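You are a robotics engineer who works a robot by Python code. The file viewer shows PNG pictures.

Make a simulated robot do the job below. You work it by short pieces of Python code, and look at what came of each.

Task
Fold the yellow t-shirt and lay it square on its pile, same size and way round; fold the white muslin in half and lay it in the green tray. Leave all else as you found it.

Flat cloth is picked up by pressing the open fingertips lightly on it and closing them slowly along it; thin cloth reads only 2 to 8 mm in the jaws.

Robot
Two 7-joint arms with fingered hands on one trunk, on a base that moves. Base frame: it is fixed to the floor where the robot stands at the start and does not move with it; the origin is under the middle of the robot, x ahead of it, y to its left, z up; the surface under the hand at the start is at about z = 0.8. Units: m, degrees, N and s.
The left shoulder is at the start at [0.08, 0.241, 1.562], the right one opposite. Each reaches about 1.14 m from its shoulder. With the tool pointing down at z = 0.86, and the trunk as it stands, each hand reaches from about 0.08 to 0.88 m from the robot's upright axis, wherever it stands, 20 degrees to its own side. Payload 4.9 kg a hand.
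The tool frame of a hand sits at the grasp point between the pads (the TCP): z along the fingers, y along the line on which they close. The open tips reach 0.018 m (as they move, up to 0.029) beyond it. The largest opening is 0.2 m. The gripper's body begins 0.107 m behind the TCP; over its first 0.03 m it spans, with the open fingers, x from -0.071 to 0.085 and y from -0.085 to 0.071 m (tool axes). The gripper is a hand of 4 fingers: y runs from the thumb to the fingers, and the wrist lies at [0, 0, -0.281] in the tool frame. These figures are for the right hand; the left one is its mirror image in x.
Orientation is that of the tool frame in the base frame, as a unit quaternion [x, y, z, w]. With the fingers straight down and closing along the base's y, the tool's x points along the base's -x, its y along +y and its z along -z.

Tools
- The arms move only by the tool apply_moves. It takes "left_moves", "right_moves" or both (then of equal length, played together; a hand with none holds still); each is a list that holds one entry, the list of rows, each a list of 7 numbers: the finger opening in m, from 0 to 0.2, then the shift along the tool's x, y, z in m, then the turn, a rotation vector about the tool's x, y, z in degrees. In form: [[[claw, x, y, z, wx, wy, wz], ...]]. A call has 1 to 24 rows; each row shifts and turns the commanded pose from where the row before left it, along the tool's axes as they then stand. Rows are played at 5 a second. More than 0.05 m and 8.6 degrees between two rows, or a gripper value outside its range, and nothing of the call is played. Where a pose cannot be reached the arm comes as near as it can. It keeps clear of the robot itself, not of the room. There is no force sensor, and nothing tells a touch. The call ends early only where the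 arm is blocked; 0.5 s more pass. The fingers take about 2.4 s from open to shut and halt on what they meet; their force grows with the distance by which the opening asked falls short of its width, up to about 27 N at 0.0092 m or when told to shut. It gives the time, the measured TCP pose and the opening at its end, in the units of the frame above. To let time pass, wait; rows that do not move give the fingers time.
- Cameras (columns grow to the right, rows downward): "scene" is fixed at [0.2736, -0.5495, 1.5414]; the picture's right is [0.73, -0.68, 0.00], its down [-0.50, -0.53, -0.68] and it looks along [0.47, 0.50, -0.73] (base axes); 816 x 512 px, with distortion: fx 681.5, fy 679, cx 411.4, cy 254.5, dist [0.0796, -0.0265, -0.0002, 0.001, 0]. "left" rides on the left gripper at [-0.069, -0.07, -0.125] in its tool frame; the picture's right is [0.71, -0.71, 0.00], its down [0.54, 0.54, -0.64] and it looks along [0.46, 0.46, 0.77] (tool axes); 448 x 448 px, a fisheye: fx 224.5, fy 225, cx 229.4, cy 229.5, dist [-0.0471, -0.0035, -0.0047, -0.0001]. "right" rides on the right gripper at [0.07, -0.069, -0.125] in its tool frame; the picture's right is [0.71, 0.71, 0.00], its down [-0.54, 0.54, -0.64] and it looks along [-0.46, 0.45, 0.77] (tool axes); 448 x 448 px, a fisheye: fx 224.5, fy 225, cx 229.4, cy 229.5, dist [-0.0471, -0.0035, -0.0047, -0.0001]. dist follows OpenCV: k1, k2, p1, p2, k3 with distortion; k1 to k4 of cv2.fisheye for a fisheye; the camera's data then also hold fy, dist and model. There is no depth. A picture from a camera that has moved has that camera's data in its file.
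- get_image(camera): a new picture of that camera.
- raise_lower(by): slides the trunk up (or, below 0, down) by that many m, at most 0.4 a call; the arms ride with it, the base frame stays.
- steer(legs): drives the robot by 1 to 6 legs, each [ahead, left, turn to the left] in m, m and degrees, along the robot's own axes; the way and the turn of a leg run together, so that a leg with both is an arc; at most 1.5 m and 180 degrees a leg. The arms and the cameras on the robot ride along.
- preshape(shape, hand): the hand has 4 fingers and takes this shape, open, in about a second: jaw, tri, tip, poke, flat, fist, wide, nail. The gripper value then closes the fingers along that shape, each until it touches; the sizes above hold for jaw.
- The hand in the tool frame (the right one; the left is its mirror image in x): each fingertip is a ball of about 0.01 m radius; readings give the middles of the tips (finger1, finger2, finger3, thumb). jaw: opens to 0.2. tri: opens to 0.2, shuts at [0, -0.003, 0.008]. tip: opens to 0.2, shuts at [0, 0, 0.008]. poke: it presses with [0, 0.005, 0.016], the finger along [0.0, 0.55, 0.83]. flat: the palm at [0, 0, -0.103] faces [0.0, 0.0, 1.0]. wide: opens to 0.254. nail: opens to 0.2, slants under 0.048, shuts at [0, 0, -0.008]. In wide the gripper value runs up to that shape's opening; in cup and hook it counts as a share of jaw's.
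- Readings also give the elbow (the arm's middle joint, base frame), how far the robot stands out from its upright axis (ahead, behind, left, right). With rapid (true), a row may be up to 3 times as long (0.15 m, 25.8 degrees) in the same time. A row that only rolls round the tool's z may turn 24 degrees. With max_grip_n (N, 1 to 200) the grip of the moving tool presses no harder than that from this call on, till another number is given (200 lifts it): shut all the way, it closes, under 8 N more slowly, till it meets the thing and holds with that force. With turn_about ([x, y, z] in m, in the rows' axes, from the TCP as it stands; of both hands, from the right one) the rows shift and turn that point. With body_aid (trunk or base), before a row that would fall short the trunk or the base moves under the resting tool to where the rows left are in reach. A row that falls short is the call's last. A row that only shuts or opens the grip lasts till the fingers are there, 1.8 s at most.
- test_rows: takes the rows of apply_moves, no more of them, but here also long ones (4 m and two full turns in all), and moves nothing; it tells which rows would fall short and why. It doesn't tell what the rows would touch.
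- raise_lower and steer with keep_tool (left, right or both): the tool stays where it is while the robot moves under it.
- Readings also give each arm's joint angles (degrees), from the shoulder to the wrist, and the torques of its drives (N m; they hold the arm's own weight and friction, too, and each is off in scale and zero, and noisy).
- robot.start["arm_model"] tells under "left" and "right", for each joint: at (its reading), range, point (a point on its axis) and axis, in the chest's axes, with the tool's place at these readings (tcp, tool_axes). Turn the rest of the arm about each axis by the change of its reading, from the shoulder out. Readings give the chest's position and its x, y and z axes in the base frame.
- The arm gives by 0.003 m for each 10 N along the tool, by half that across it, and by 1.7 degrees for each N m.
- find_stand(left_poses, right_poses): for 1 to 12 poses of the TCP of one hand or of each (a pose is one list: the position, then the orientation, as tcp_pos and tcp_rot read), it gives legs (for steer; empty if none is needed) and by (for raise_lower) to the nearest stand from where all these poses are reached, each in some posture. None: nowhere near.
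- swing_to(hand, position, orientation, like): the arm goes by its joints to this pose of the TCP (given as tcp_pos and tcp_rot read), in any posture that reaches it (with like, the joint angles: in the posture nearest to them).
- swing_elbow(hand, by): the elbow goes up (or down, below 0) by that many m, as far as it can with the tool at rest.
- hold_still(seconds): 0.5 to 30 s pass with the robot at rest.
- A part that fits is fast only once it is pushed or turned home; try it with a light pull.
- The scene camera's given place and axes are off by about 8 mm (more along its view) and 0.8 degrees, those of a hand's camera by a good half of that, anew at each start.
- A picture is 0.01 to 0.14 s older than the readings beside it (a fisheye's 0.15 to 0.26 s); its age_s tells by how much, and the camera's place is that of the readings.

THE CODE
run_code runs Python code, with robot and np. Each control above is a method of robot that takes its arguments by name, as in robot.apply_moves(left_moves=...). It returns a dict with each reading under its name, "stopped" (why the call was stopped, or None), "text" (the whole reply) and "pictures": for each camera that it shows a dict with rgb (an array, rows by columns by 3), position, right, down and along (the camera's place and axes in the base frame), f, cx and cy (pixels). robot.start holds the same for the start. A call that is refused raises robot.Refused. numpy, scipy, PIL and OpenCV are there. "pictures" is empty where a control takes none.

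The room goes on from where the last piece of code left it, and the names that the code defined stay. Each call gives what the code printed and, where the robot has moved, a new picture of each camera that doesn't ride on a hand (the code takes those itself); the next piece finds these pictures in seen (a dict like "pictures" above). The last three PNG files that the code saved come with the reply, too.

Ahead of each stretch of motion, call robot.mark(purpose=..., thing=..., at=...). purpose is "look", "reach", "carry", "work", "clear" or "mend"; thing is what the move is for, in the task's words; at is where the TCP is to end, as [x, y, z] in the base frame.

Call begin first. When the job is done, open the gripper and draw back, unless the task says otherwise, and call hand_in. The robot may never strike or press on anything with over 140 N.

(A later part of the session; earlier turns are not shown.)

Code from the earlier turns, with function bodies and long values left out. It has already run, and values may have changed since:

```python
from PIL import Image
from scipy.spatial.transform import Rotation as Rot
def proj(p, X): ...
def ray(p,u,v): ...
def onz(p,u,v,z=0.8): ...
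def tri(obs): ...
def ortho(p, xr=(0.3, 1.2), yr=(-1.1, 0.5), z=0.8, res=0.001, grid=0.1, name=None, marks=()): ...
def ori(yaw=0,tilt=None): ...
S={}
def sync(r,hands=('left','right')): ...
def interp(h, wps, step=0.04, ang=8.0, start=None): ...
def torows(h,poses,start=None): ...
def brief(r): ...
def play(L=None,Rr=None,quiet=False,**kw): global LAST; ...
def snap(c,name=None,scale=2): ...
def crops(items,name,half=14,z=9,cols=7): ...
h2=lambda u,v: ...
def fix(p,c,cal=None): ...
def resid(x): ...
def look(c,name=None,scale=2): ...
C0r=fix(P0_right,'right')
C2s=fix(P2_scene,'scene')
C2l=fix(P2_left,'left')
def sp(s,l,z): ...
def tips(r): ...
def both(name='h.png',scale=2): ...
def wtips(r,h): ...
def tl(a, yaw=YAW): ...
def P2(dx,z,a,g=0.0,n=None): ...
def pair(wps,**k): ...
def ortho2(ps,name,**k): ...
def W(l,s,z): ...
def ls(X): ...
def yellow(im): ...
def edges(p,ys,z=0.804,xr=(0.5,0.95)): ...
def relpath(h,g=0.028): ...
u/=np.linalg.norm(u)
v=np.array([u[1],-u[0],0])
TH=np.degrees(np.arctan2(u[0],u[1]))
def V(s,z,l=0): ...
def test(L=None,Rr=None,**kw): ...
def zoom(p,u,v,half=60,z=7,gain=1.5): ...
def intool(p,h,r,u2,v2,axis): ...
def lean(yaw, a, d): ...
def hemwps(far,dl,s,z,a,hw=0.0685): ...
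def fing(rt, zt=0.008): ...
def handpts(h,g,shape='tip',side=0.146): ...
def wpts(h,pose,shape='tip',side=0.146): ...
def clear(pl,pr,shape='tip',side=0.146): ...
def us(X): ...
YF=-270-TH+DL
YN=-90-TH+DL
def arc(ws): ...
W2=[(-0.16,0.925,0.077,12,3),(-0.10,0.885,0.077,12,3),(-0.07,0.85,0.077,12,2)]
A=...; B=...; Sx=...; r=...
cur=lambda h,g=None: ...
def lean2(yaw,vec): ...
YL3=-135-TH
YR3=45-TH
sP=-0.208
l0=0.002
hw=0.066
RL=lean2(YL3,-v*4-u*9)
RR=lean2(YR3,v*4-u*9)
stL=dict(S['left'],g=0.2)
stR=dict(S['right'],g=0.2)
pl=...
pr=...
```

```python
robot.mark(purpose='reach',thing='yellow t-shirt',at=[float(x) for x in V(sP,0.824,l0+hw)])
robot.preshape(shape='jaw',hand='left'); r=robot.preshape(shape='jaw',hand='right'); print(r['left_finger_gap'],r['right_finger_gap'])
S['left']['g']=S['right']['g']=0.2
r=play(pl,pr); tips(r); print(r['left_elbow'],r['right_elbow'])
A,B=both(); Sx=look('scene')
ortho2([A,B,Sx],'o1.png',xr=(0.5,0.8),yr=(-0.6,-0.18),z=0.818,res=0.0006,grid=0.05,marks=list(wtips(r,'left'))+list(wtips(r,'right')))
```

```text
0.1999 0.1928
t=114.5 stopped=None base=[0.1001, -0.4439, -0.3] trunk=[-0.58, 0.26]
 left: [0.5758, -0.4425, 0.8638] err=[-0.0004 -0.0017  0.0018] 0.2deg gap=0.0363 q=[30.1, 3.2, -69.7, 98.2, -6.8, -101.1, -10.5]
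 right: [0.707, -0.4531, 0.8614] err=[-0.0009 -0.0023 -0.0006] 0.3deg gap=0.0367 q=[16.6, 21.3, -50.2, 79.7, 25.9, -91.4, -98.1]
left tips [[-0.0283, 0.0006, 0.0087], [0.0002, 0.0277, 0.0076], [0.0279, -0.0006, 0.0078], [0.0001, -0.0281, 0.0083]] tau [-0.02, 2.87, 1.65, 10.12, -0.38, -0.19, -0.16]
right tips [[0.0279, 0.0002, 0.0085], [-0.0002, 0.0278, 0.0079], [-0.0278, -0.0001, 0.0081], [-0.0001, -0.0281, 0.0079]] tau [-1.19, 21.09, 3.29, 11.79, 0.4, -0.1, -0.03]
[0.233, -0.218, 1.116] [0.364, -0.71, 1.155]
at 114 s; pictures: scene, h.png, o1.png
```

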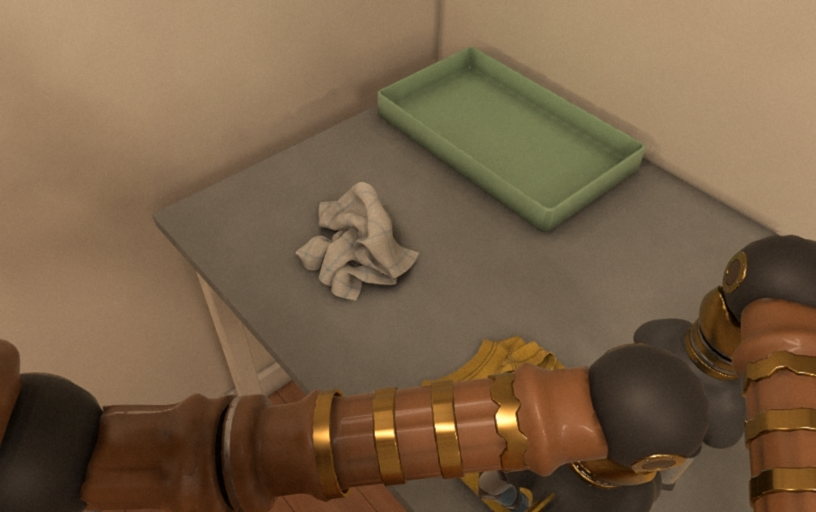

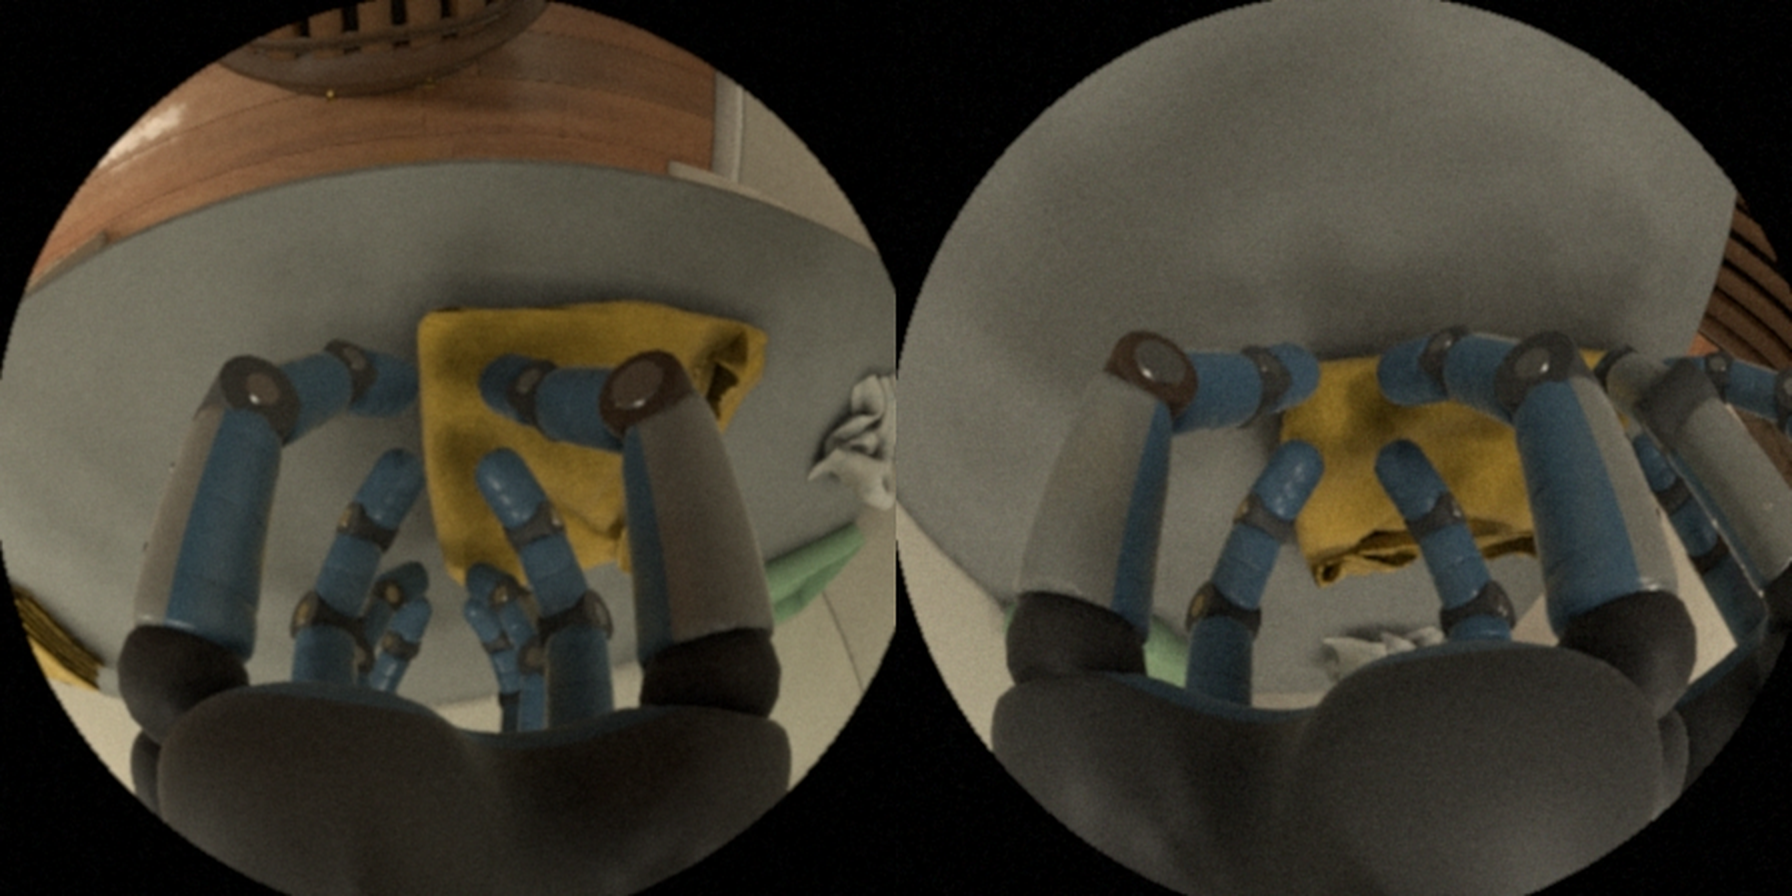

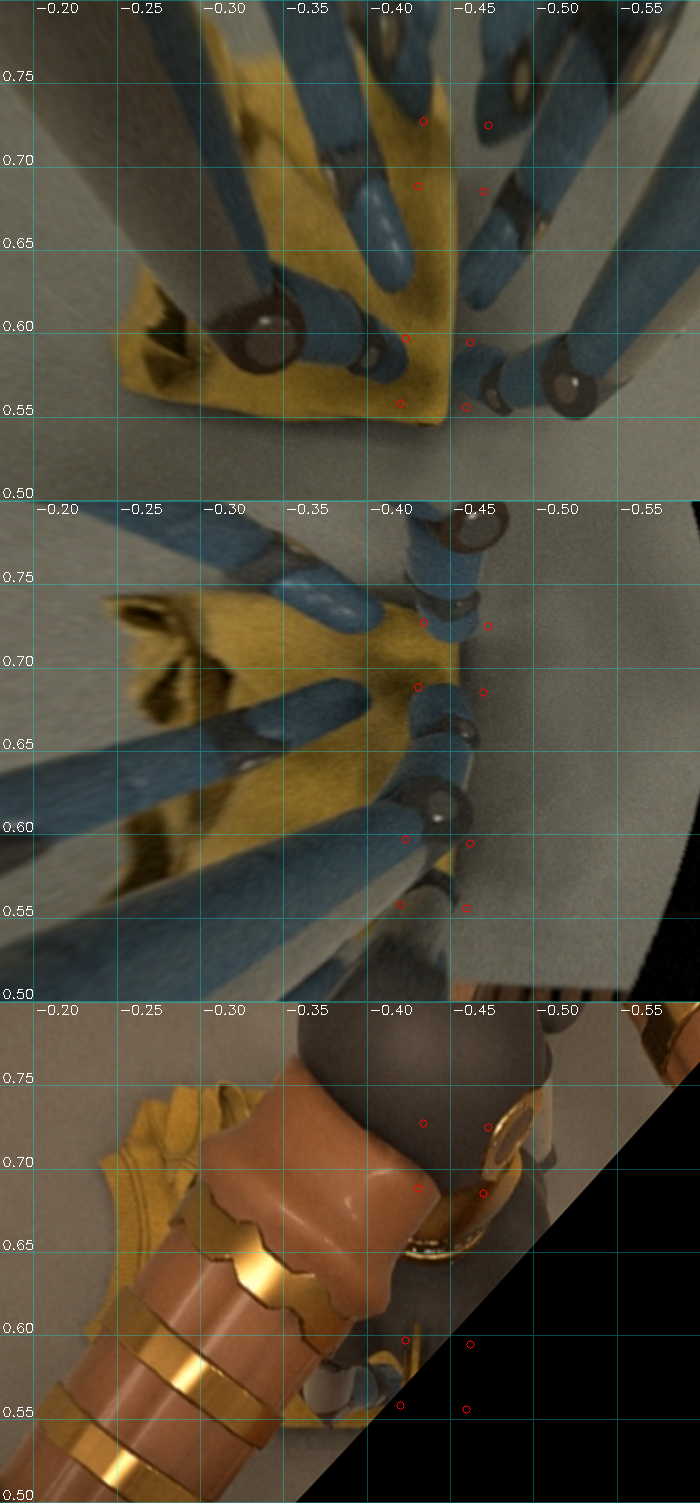

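```python
PL=V(sP-0.002,0.8225,l0-hw); PR=V(sP+0.002,0.8228,l0+hw)
r=play(interp('left',[(PL+[0,0,0.012],None,None,2),(PL,None,None,2)]),interp('right',[(PR+[0,0,0.012],None,None,2),(PR,None,None,2)])); tips(r)
A,B=both('h0.png')
r=play(interp('left',[(PL-[0,0,0.001],None,0.0,8),(None,None,0,1)]),interp('right',[(PR-[0,0,0.001],None,0.0,8),(None,None,0,1)])); tips(r)
A,B=both()
Image.fromarray(np.hstack([zoom(A,225,222),zoom(B,229,212),])).save('c.png')
```

```text
t=115.7 stopped=None base=[0.1001, -0.4439, -0.3] trunk=[-0.58, 0.26]
 left: [0.5754, -0.4439, 0.8248] err=[-0.0007 -0.0011  0.0023] 0.1deg gap=0.0365 q=[29.1, 3.4, -69.3, 92.6, -6.6, -95.9, -9.3]
 right: [0.7071, -0.4508, 0.8244] err=[-0.0009 -0.002   0.0016] 0.4deg gap=0.0372 q=[15.1, 21.5, -50.1, 73.9, 26.0, -86.1, -99.2]
left tips [[-0.0283, 0.0006, 0.0087], [0.0002, 0.0277, 0.0076], [0.0279, -0.0006, 0.0078], [0.0001, -0.0281, 0.0083]] tau [0.76, 2.37, 1.51, 9.94, -0.22, -0.07, -0.28]
right tips [[0.0279, 0.0002, 0.0085], [-0.0002, 0.0278, 0.0079], [-0.0281, 0.0007, 0.0076], [0.0005, -0.0267, 0.0079]] tau [-0.65, 18.72, 2.19, 10.15, 0.1, 0.01, -0.01]
t=118.4 stopped=None base=[0.1002, -0.4439, -0.3] trunk=[-0.58, 0.26]
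 left: [0.5757, -0.4434, 0.8239] err=[-0.0004 -0.0006  0.0024] 0.1deg gap=0.0241 q=[29.3, 3.2, -69.2, 92.7, -6.8, -95.7, -9.6]
 right: [0.7064, -0.4503, 0.8225] err=[-0.0016 -0.0015  0.0007] 0.4deg gap=0.026 q=[14.9, 21.6, -50.1, 73.6, 26.2, -86.0, -99.2]
left tips [[-0.0121, 0.001, 0.0028], [-0.0021, 0.0122, 0.0036], [0.0119, -0.0022, 0.0027], [0.0, -0.0139, 0.0042]] tau [-1.32, 1.05, 0.65, 8.86, 0.16, -0.94, -0.21]
right tips [[0.0099, -0.0027, 0.0005], [0.0003, 0.0146, 0.0029], [-0.0123, 0.0002, 0.0022], [0.0001, -0.0128, 0.0037]] tau [-0.19, 22.63, 3.63, 11.09, -0.22, 0.73, -0.05]
at 118 s; pictures: scene, h0.png, h.png, c.png
```

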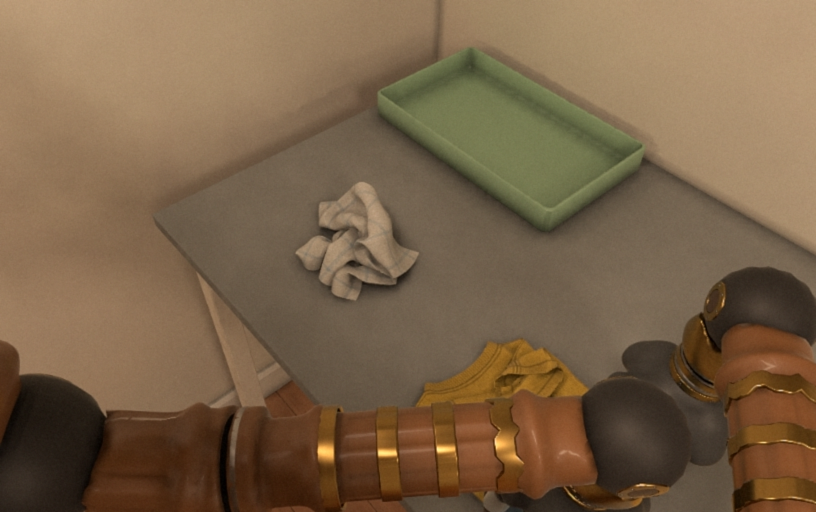

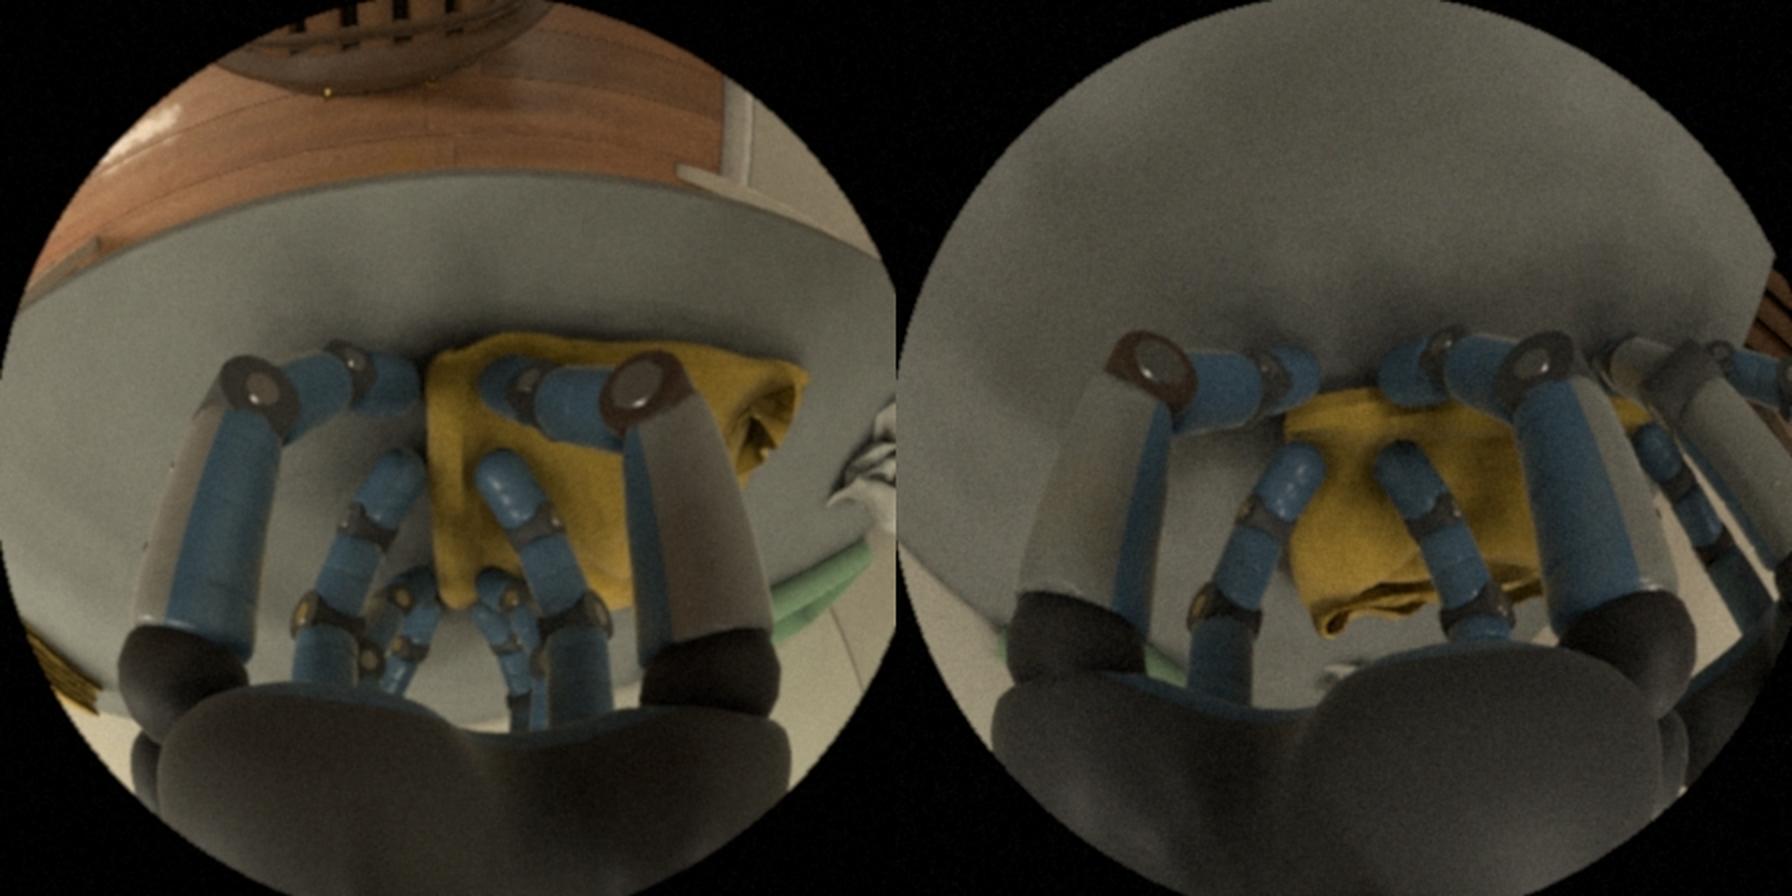

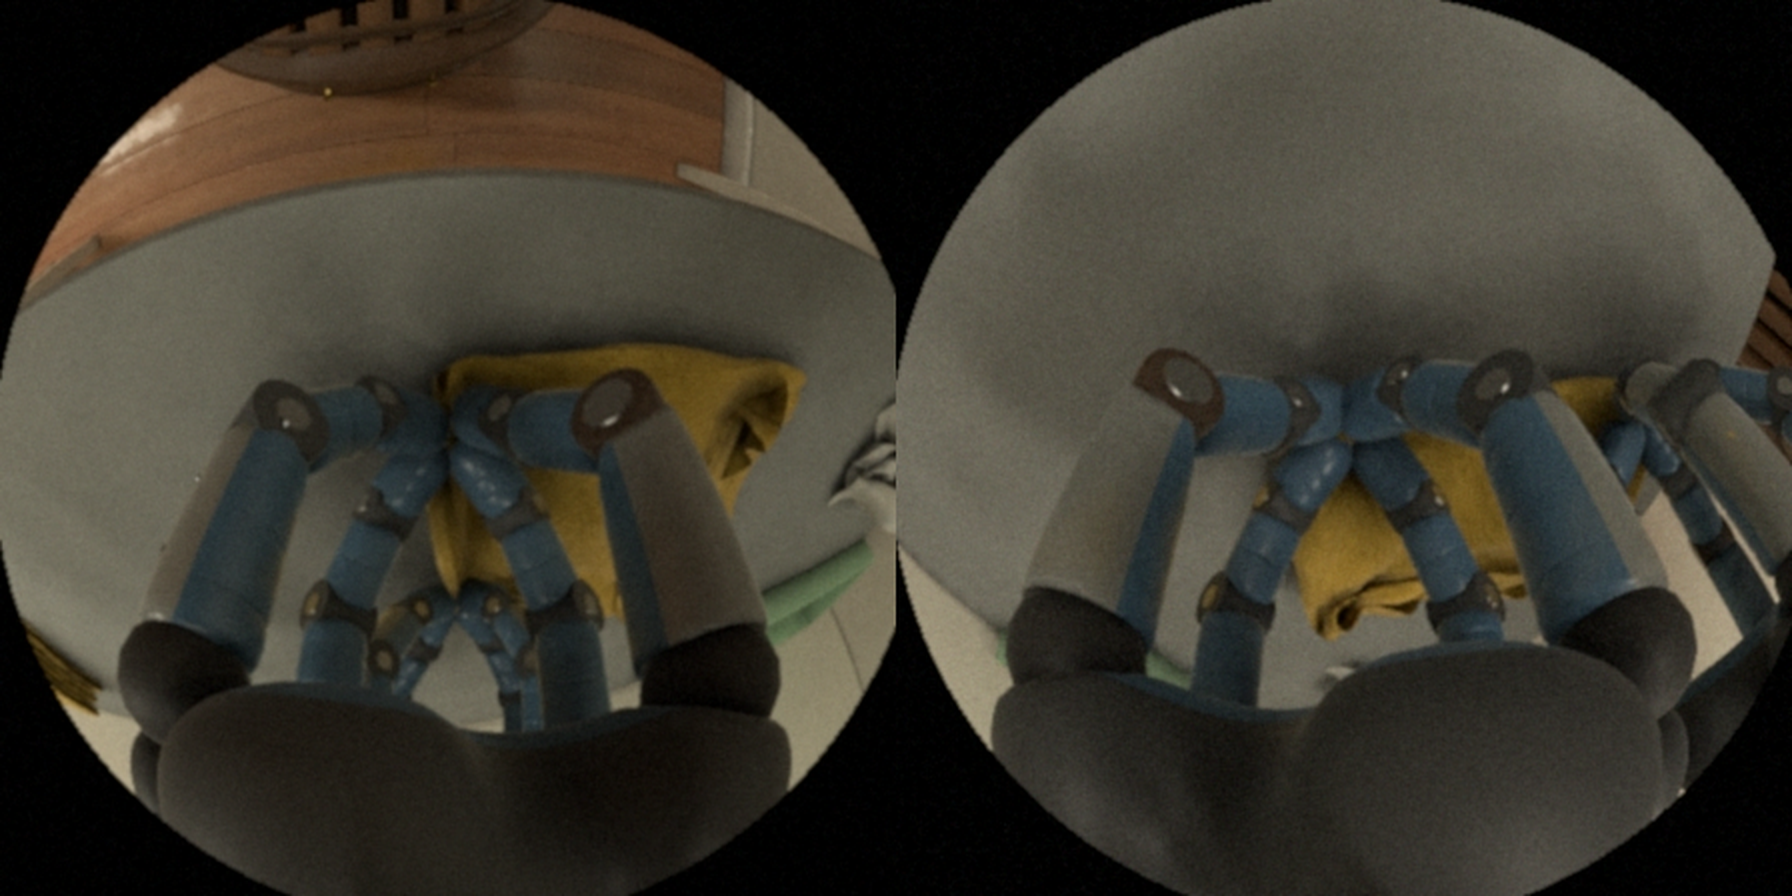

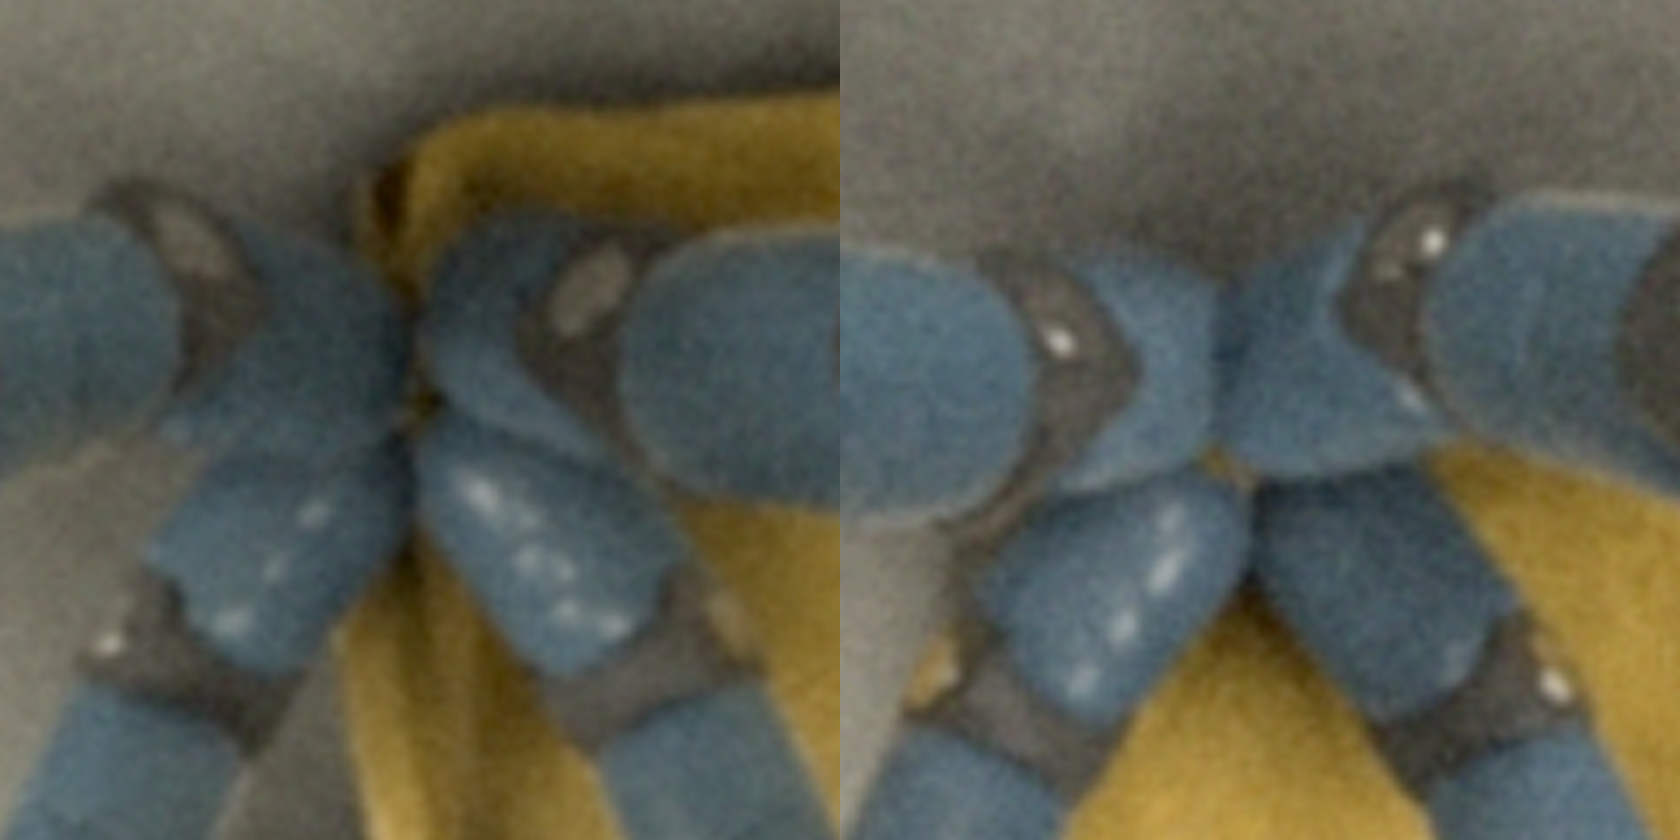

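```python
robot.mark(purpose='carry',thing='yellow t-shirt',at=[0.93,-1.115,0.89])
def hold(s,z,a_u,hw_=0.066,n=None):
    L=(V(s-0.002,z,l0-hw_),lean2(YL3,-v*4+u*a_u),0,n); R_=(V(s+0.002,z,l0+hw_),lean2(YR3,v*4+u*a_u),0,n); return L,R_
r=play(*pair([hold(sP,0.835,-9,n=2),hold(sP+0.008,0.875,-6,n=3)])); tips(r)
A,B=both()
Image.fromarray(np.hstack([zoom(A,225,222),zoom(B,229,212),])).save('c.png')
```

```text
t=119.8 stopped=None base=[0.1001, -0.4439, -0.3] trunk=[-0.58, 0.26]
 left: [0.577, -0.4355, 0.8774] err=[ 0.0003 -0.0007  0.0024] 0.2deg gap=0.0237 q=[31.9, -0.1, -66.2, 101.7, -7.3, -101.0, -16.0]
 right: [0.7064, -0.4419, 0.8745] err=[-0.0022 -0.0011 -0.0005] 0.3deg gap=0.0258 q=[13.8, 22.9, -50.3, 80.0, 24.8, -94.0, -94.7]
left tips [[-0.0121, 0.001, 0.0028], [-0.0006, 0.0114, 0.0032], [0.0099, -0.0032, 0.0016], [0.0, -0.0139, 0.0042]] tau [-1.34, 1.39, -0.47, 9.77, 0.02, -0.66, -0.23]
right tips [[0.0099, -0.0027, 0.0005], [0.0003, 0.0146, 0.0029], [-0.0123, 0.0002, 0.0022], [0.0001, -0.0128, 0.0037]] tau [-0.88, 23.54, 4.13, 11.76, 0.01, 0.43, -0.08]
at 120 s; pictures: scene, h.png, c.png
```

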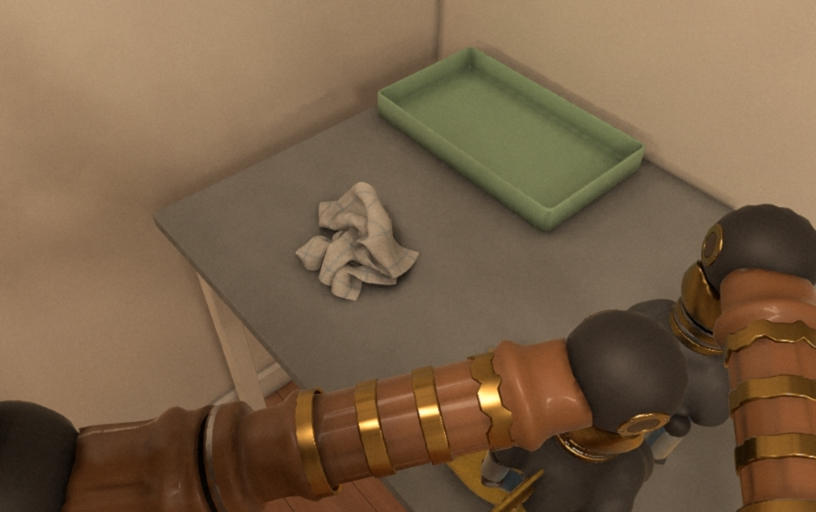

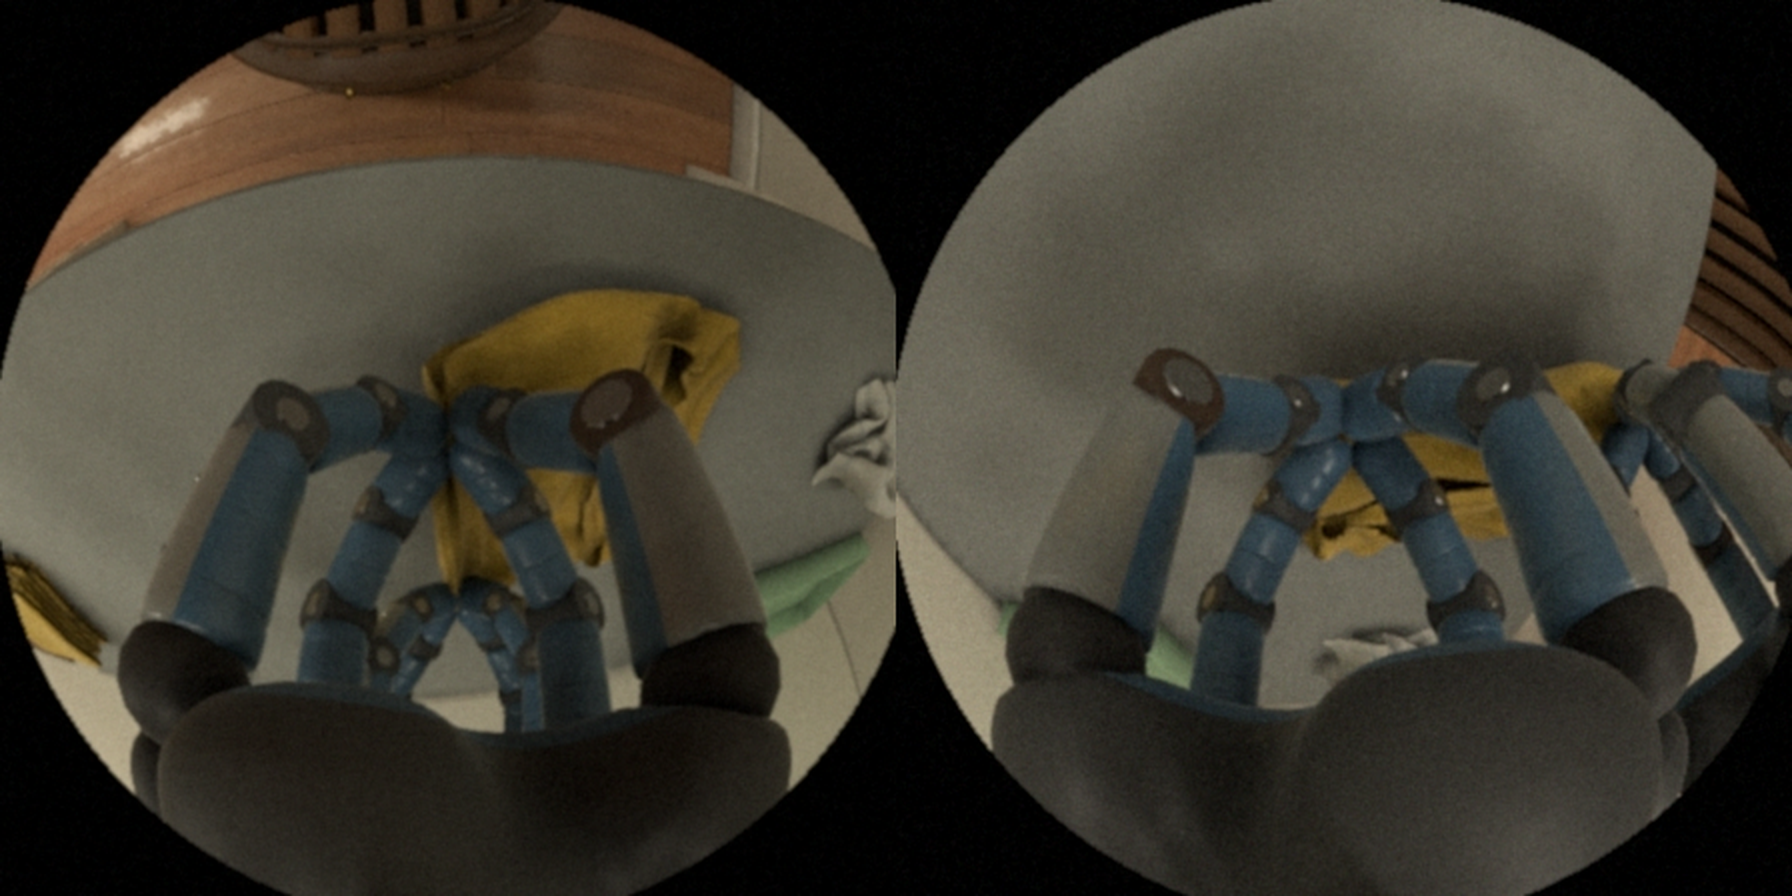

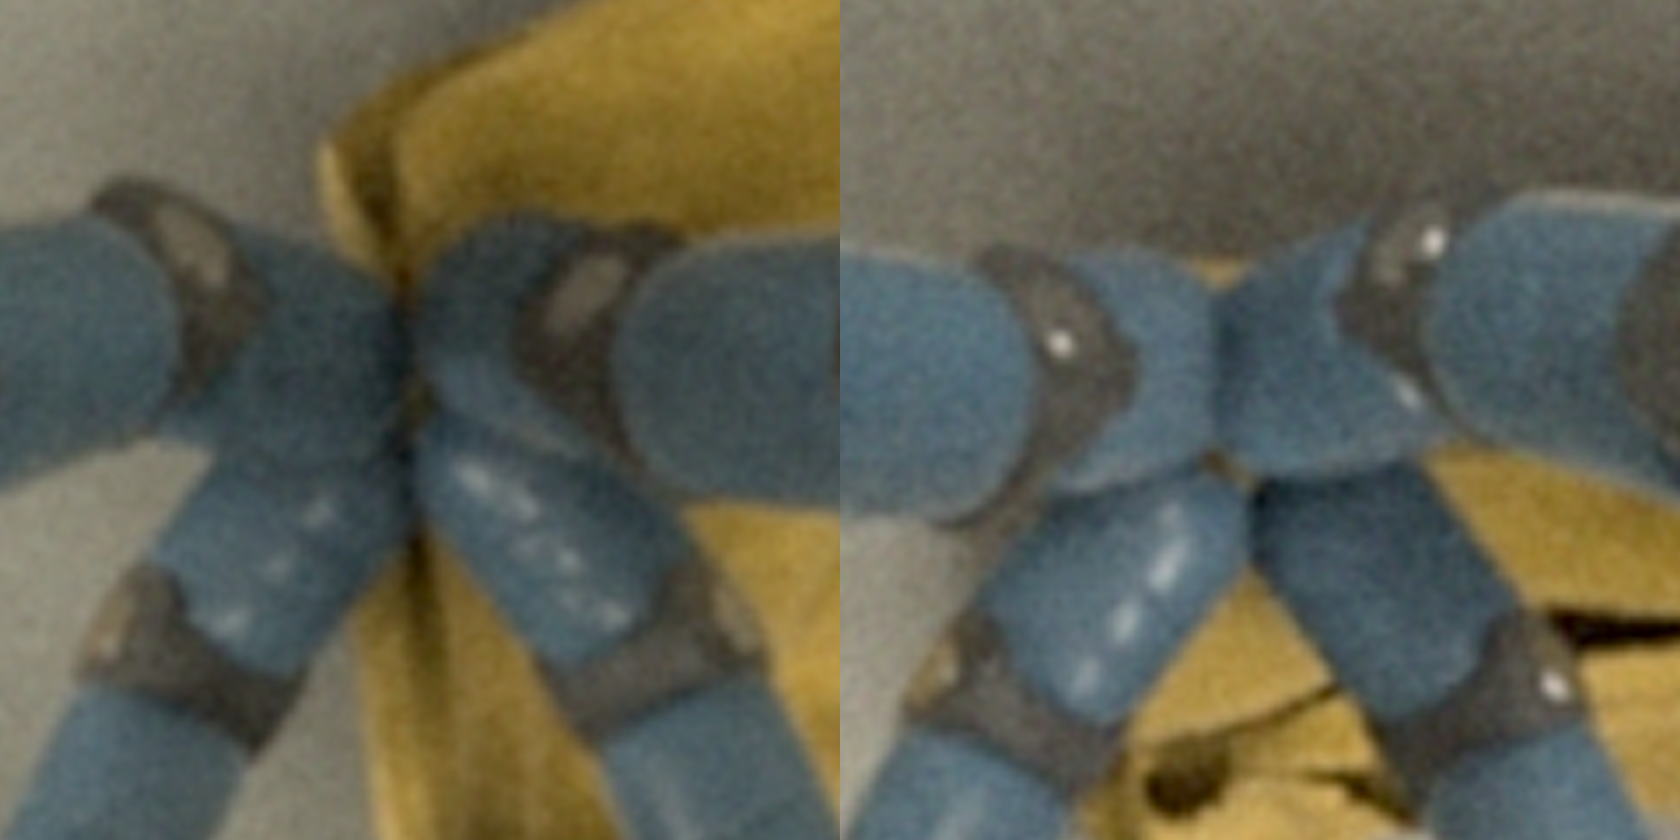

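```python
def carry(c,phi,a=0,n=None,g=0,hw_=0.066,out=4):
    # c: midpoint of the two TCPs; phi: turn of the pair from the pick-up; a: lean of the wrists toward the hem side
    Z=Rot.from_euler('z',phi,degrees=True); uu=Z.apply(u); vv=Z.apply(v); c=np.array(c,float)
    L=(c-vv*hw_-uu*0.002,lean2(YL3+phi,-vv*out+uu*a),g); R_=(c+vv*hw_+uu*0.002,lean2(YR3+phi,vv*out+uu*a),g)
    return (L,R_) if n is None else (L+(n,),R_+(n,))
PHI=-(90-TH)-1.3; print(Rot.from_euler('z',PHI,degrees=True).apply(u))
def pz(w): return [float(x) for x in w[0]]+[float(x) for x in w[1].as_quat()]
for aend in (10,15,20):
    ks=[carry([0.70,-1.05,1.125],PHI,-5),carry([0.80,-1.05,1.03],PHI,3),carry([0.935,-1.052,0.895],PHI,aend)]
    rr=robot.find_stand(left_poses=[pz(k[0]) for k in ks],right_poses=[pz(k[1]) for k in ks]); print(aend,rr['text'])
c0=V(sP+0.008,0.875,l0)
up=[carry(V(-0.16,0.95,l0),0,-3,3),carry(V(-0.07,1.03,l0+0.01),-4,0,4),carry(V(-0.04,1.075,l0+0.03),-12,0,3),carry([0.70,-0.40,1.125],PHI,-5,11)]
pl,pr=pair(up); print(len(pl),clear(pl,pr,shape='jaw').min()); test(pl,pr)
```

```text
[ 0.99974261 -0.02268733  0.        ]
10 legs: [[0.3, -0.3, 0.0]]
by: -0.4
15 legs: [[0.3, -0.225, 0.0], [0.0, 0.0, -15.0]]
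by: -0.3
20 legs: [[0.3, -0.3, 0.0], [0.0, 0.0, -15.0]]
by: -0.4
21 0.005
every row is in reach
at 120 s; pictures: scene
```

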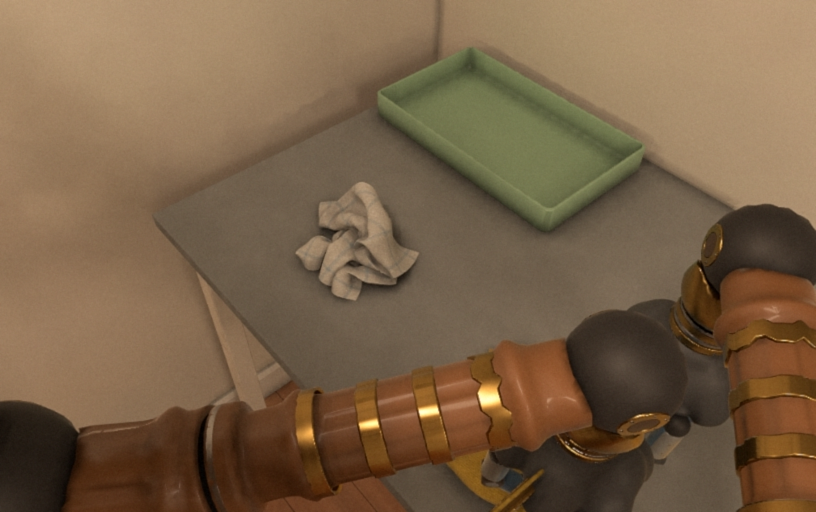

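```python
CS=dict(c=c0.copy(),phi=0.0,a=-6.0)
def cpath(ws,st=None,g=0,**k):
    st=dict(st or CS); L=[];R_=[]
    for c,phi,a,n in ws:
        c=np.array(c,float)
        for i in range(1,n+1):
            t=i/n; l,r_=carry(st['c']*(1-t)+c*t,st['phi']*(1-t)+phi*t,st['a']*(1-t)+a*t,g=g,**k); L.append(l);R_.append(r_)
        st=dict(c=c,phi=phi,a=a)
    return L,R_,st
for bx in (0.16,0.19):
  for aend in (5,10,15):
    d=np.array([0.10-bx,0.606,0])
    L,R_,_=cpath([(V(-0.07,1.03,l0+0.01),-4,0,2),(V(-0.04,1.075,l0+0.03),-12,0,1),([0.70,-1.05,1.12]+d,PHI,-5,6),([0.80,-1.05,1.03]+d,PHI,3,3),([0.935,-1.052,0.895]+d,PHI,aend,5)])
    print(bx,aend); test(L,R_)
```

```text
0.16 5
every row is in reach
0.16 10
every row is in reach
0.16 15
left hand would fall short: row 17 (row 17: the arm is stretched; short by 0.01 m and 1.0 degrees; the last pose is in reach with the trunk moved by -0.05 m; with body_aid the robot looks for a place from which the rows are in reach)
right hand would fall short: row 17 (row 17: the arm is stretched; short by 0.012 m and 1.0 degrees; the last pose is in reach with the trunk moved by -0.05 m; with body_aid the robot looks for a place from which the rows are in reach)
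left fingertips at the last pose, as now bent (base frame): [[0.864, -0.373, 0.897], [0.865, -0.387, 0.897], [0.882, -0.386, 0.893], [0.882, -0.371, 0.89]]
right fingertips at the last pose, as now bent (base frame): [[0.865, -0.508, 0.896], [0.883, -0.503, 0.89], [0.882, -0.522, 0.89], [0.864, -0.522, 0.893]]
0.19 5
every row is in reach
0.19 10
every row is in reach
0.19 15
every row is in reach
at 120 s; pictures: scene
```

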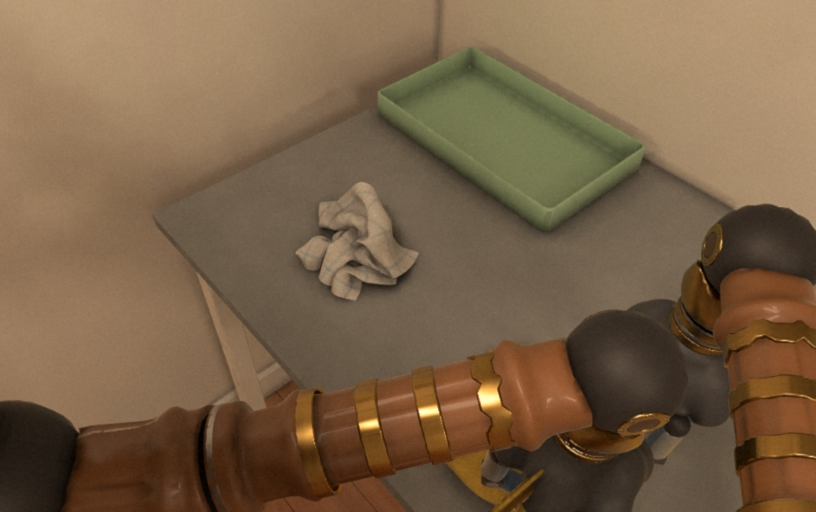

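```python
ortho(A,xr=(-0.2,0.7),yr=(-1.35,0.35),z=0.0,res=0.002,grid=0.1,name='o1.png');
ortho(C0r,xr=(-0.2,0.7),yr=(-0.9,0.6),z=0.0,res=0.002,grid=0.1,name='o2.png');
Image.fromarray(np.hstack([zoom(C0r,370,100,half=84,z=5),zoom(C2l,390,260,half=84,z=5)])).save('c.png')
print(onz(C2s,268,457,0.0), onz(C2s,277,452,0.0))
```

```text
[0.56032418 0.2337688  0.        ] [0.58337317 0.22945779 0.        ]
at 120 s; pictures: o1.png, o2.png, c.png
```

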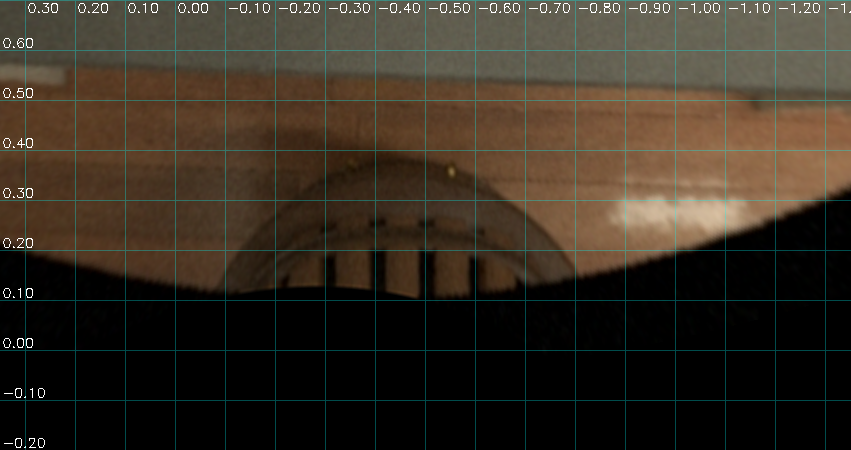

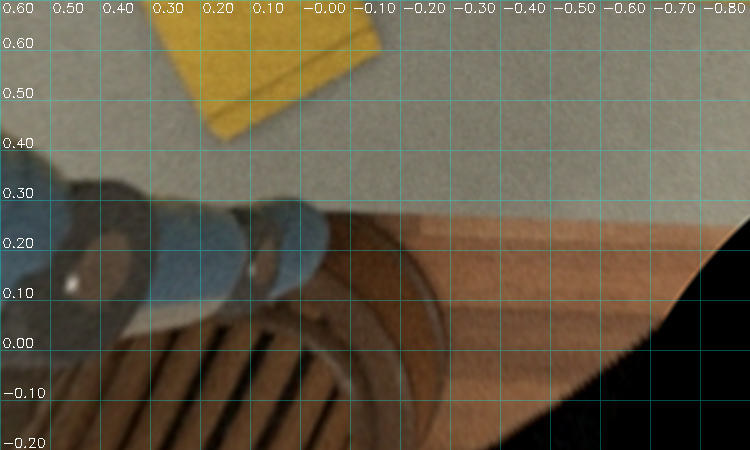

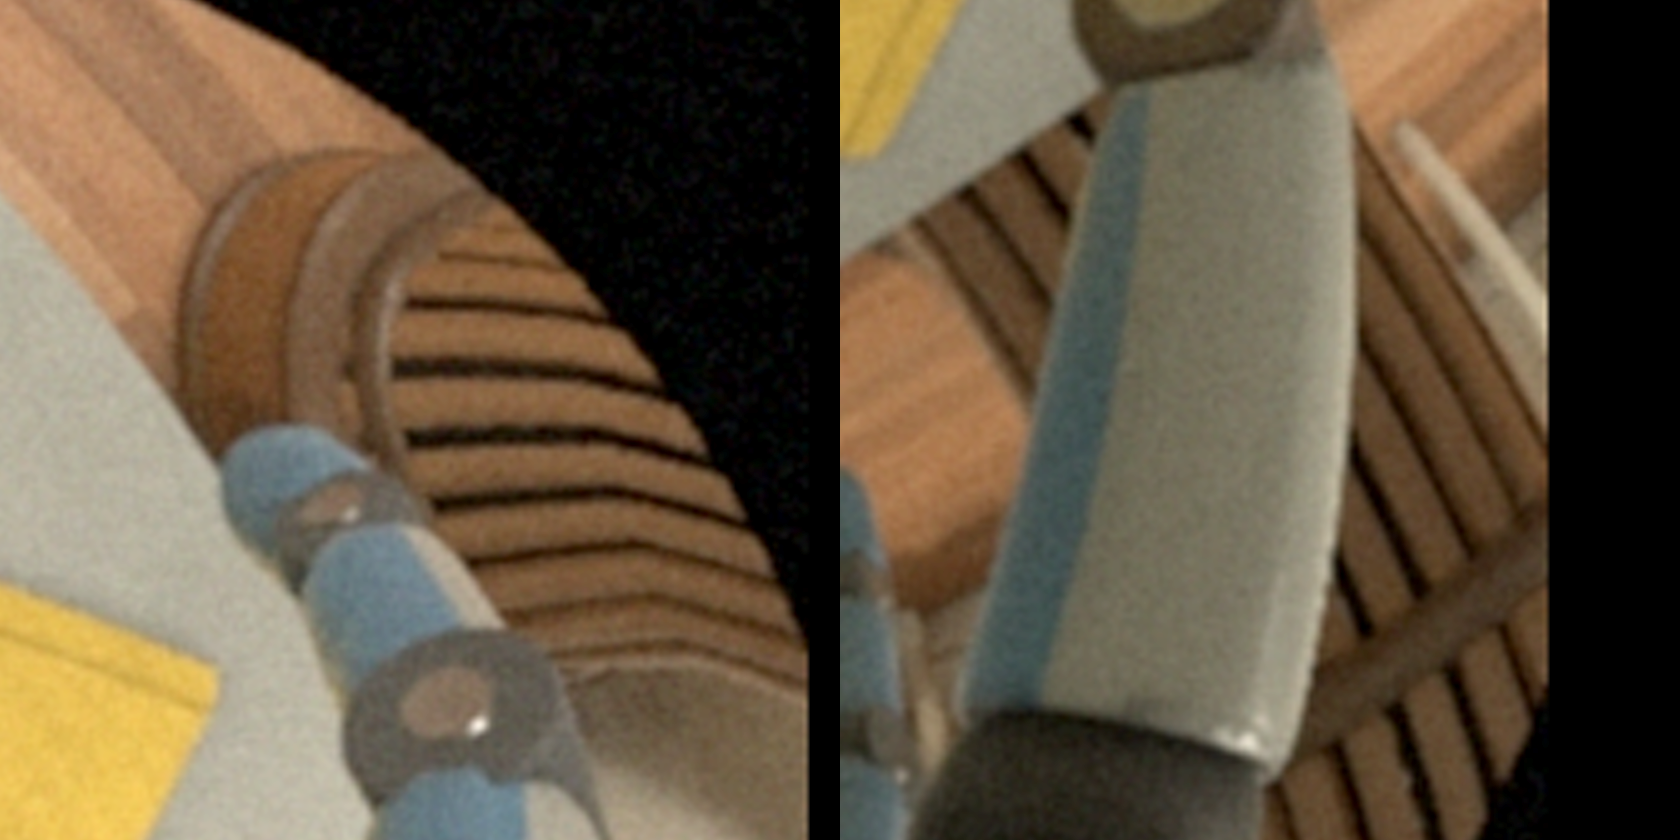

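```python
def tang(p,u_,v_,c):
    d=ray(p,u_,v_); o=p['position']; t=-((o[:2]-c)@d[:2])/(d[:2]@d[:2]); q=o+t*d; return round(np.linalg.norm(q[:2]-c),3),round(q[2],2)
zz=lambda X,Y,u0,v0:(u0-84+X/5,v0-84+Y/5)
print([tang(C2l,*zz(X-840,Y,390,260),np.array([0.1002,-0.4437])) for X,Y in [(910,225),(970,320),(1030,410),(1270,800),(1360,130),(1450,280),(1545,430)]])
print([tang(C0r,*zz(X,Y,370,100),np.array([0.0025,0])) for X,Y in [(560,675),(660,655),(800,695)]])
ws=[(V(-0.165,0.95,l0),0,-3,3),(V(-0.075,1.03,l0+0.005),-3,0,4),(V(-0.045,1.078,l0+0.02),-10,0,3),([0.65,-0.43,1.125,],PHI,-3,12)]
L,R_,st=cpath(ws); print(clear(L,R_,shape='jaw').min())
if test(L,R_):
    r=play(L,R_); CS=st; tips(r)
    A,B=both(); Sx=look('scene','s.png')
```

```text
[(np.float64(0.192), np.float64(0.41)), (np.float64(0.181), np.float64(0.53)), (np.float64(0.169), np.float64(0.64)), (np.float64(0.114), np.float64(0.98)), (np.float64(0.164), np.float64(0.64)), (np.float64(0.146), np.float64(0.77)), (np.float64(0.145), np.float64(0.9))]
[(np.float64(0.22), np.float64(0.42)), (np.float64(0.148), np.float64(0.51)), (np.float64(0.1), np.float64(0.66))]
0.032
every row is in reach
t=126.4 stopped=None base=[0.1001, -0.4439, -0.2] trunk=[-0.58, 0.26]
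 left: [0.6487, -0.3661, 1.1271] err=[-0.0008 -0.0021  0.0021] 0.3deg gap=0.0233 q=[101.5, -46.9, -95.7, 121.1, -47.3, -113.9, -165.9]
 right: [0.6501, -0.4979, 1.1246] err=[-0.0004 -0.0019 -0.0004] 0.3deg gap=0.0256 q=[36.9, 39.5, -76.4, 118.9, 44.3, -115.4, 18.1]
left tips [[-0.0099, 0.0024, 0.0019], [-0.0003, 0.0111, 0.0023], [0.0102, -0.0039, 0.0028], [0.0, -0.0139, 0.0042]] tau [2.43, -17.66, -11.26, 7.27, -0.34, 0.49, -0.27]
right tips [[0.0099, -0.0027, 0.0005], [0.0019, 0.0145, 0.0033], [-0.0109, 0.0011, 0.0019], [0.0001, -0.0128, 0.0037]] tau [0.02, 20.36, 8.22, 8.01, -0.2, -0.71, 0.02]
at 128 s; pictures: scene, h.png, s.png
```

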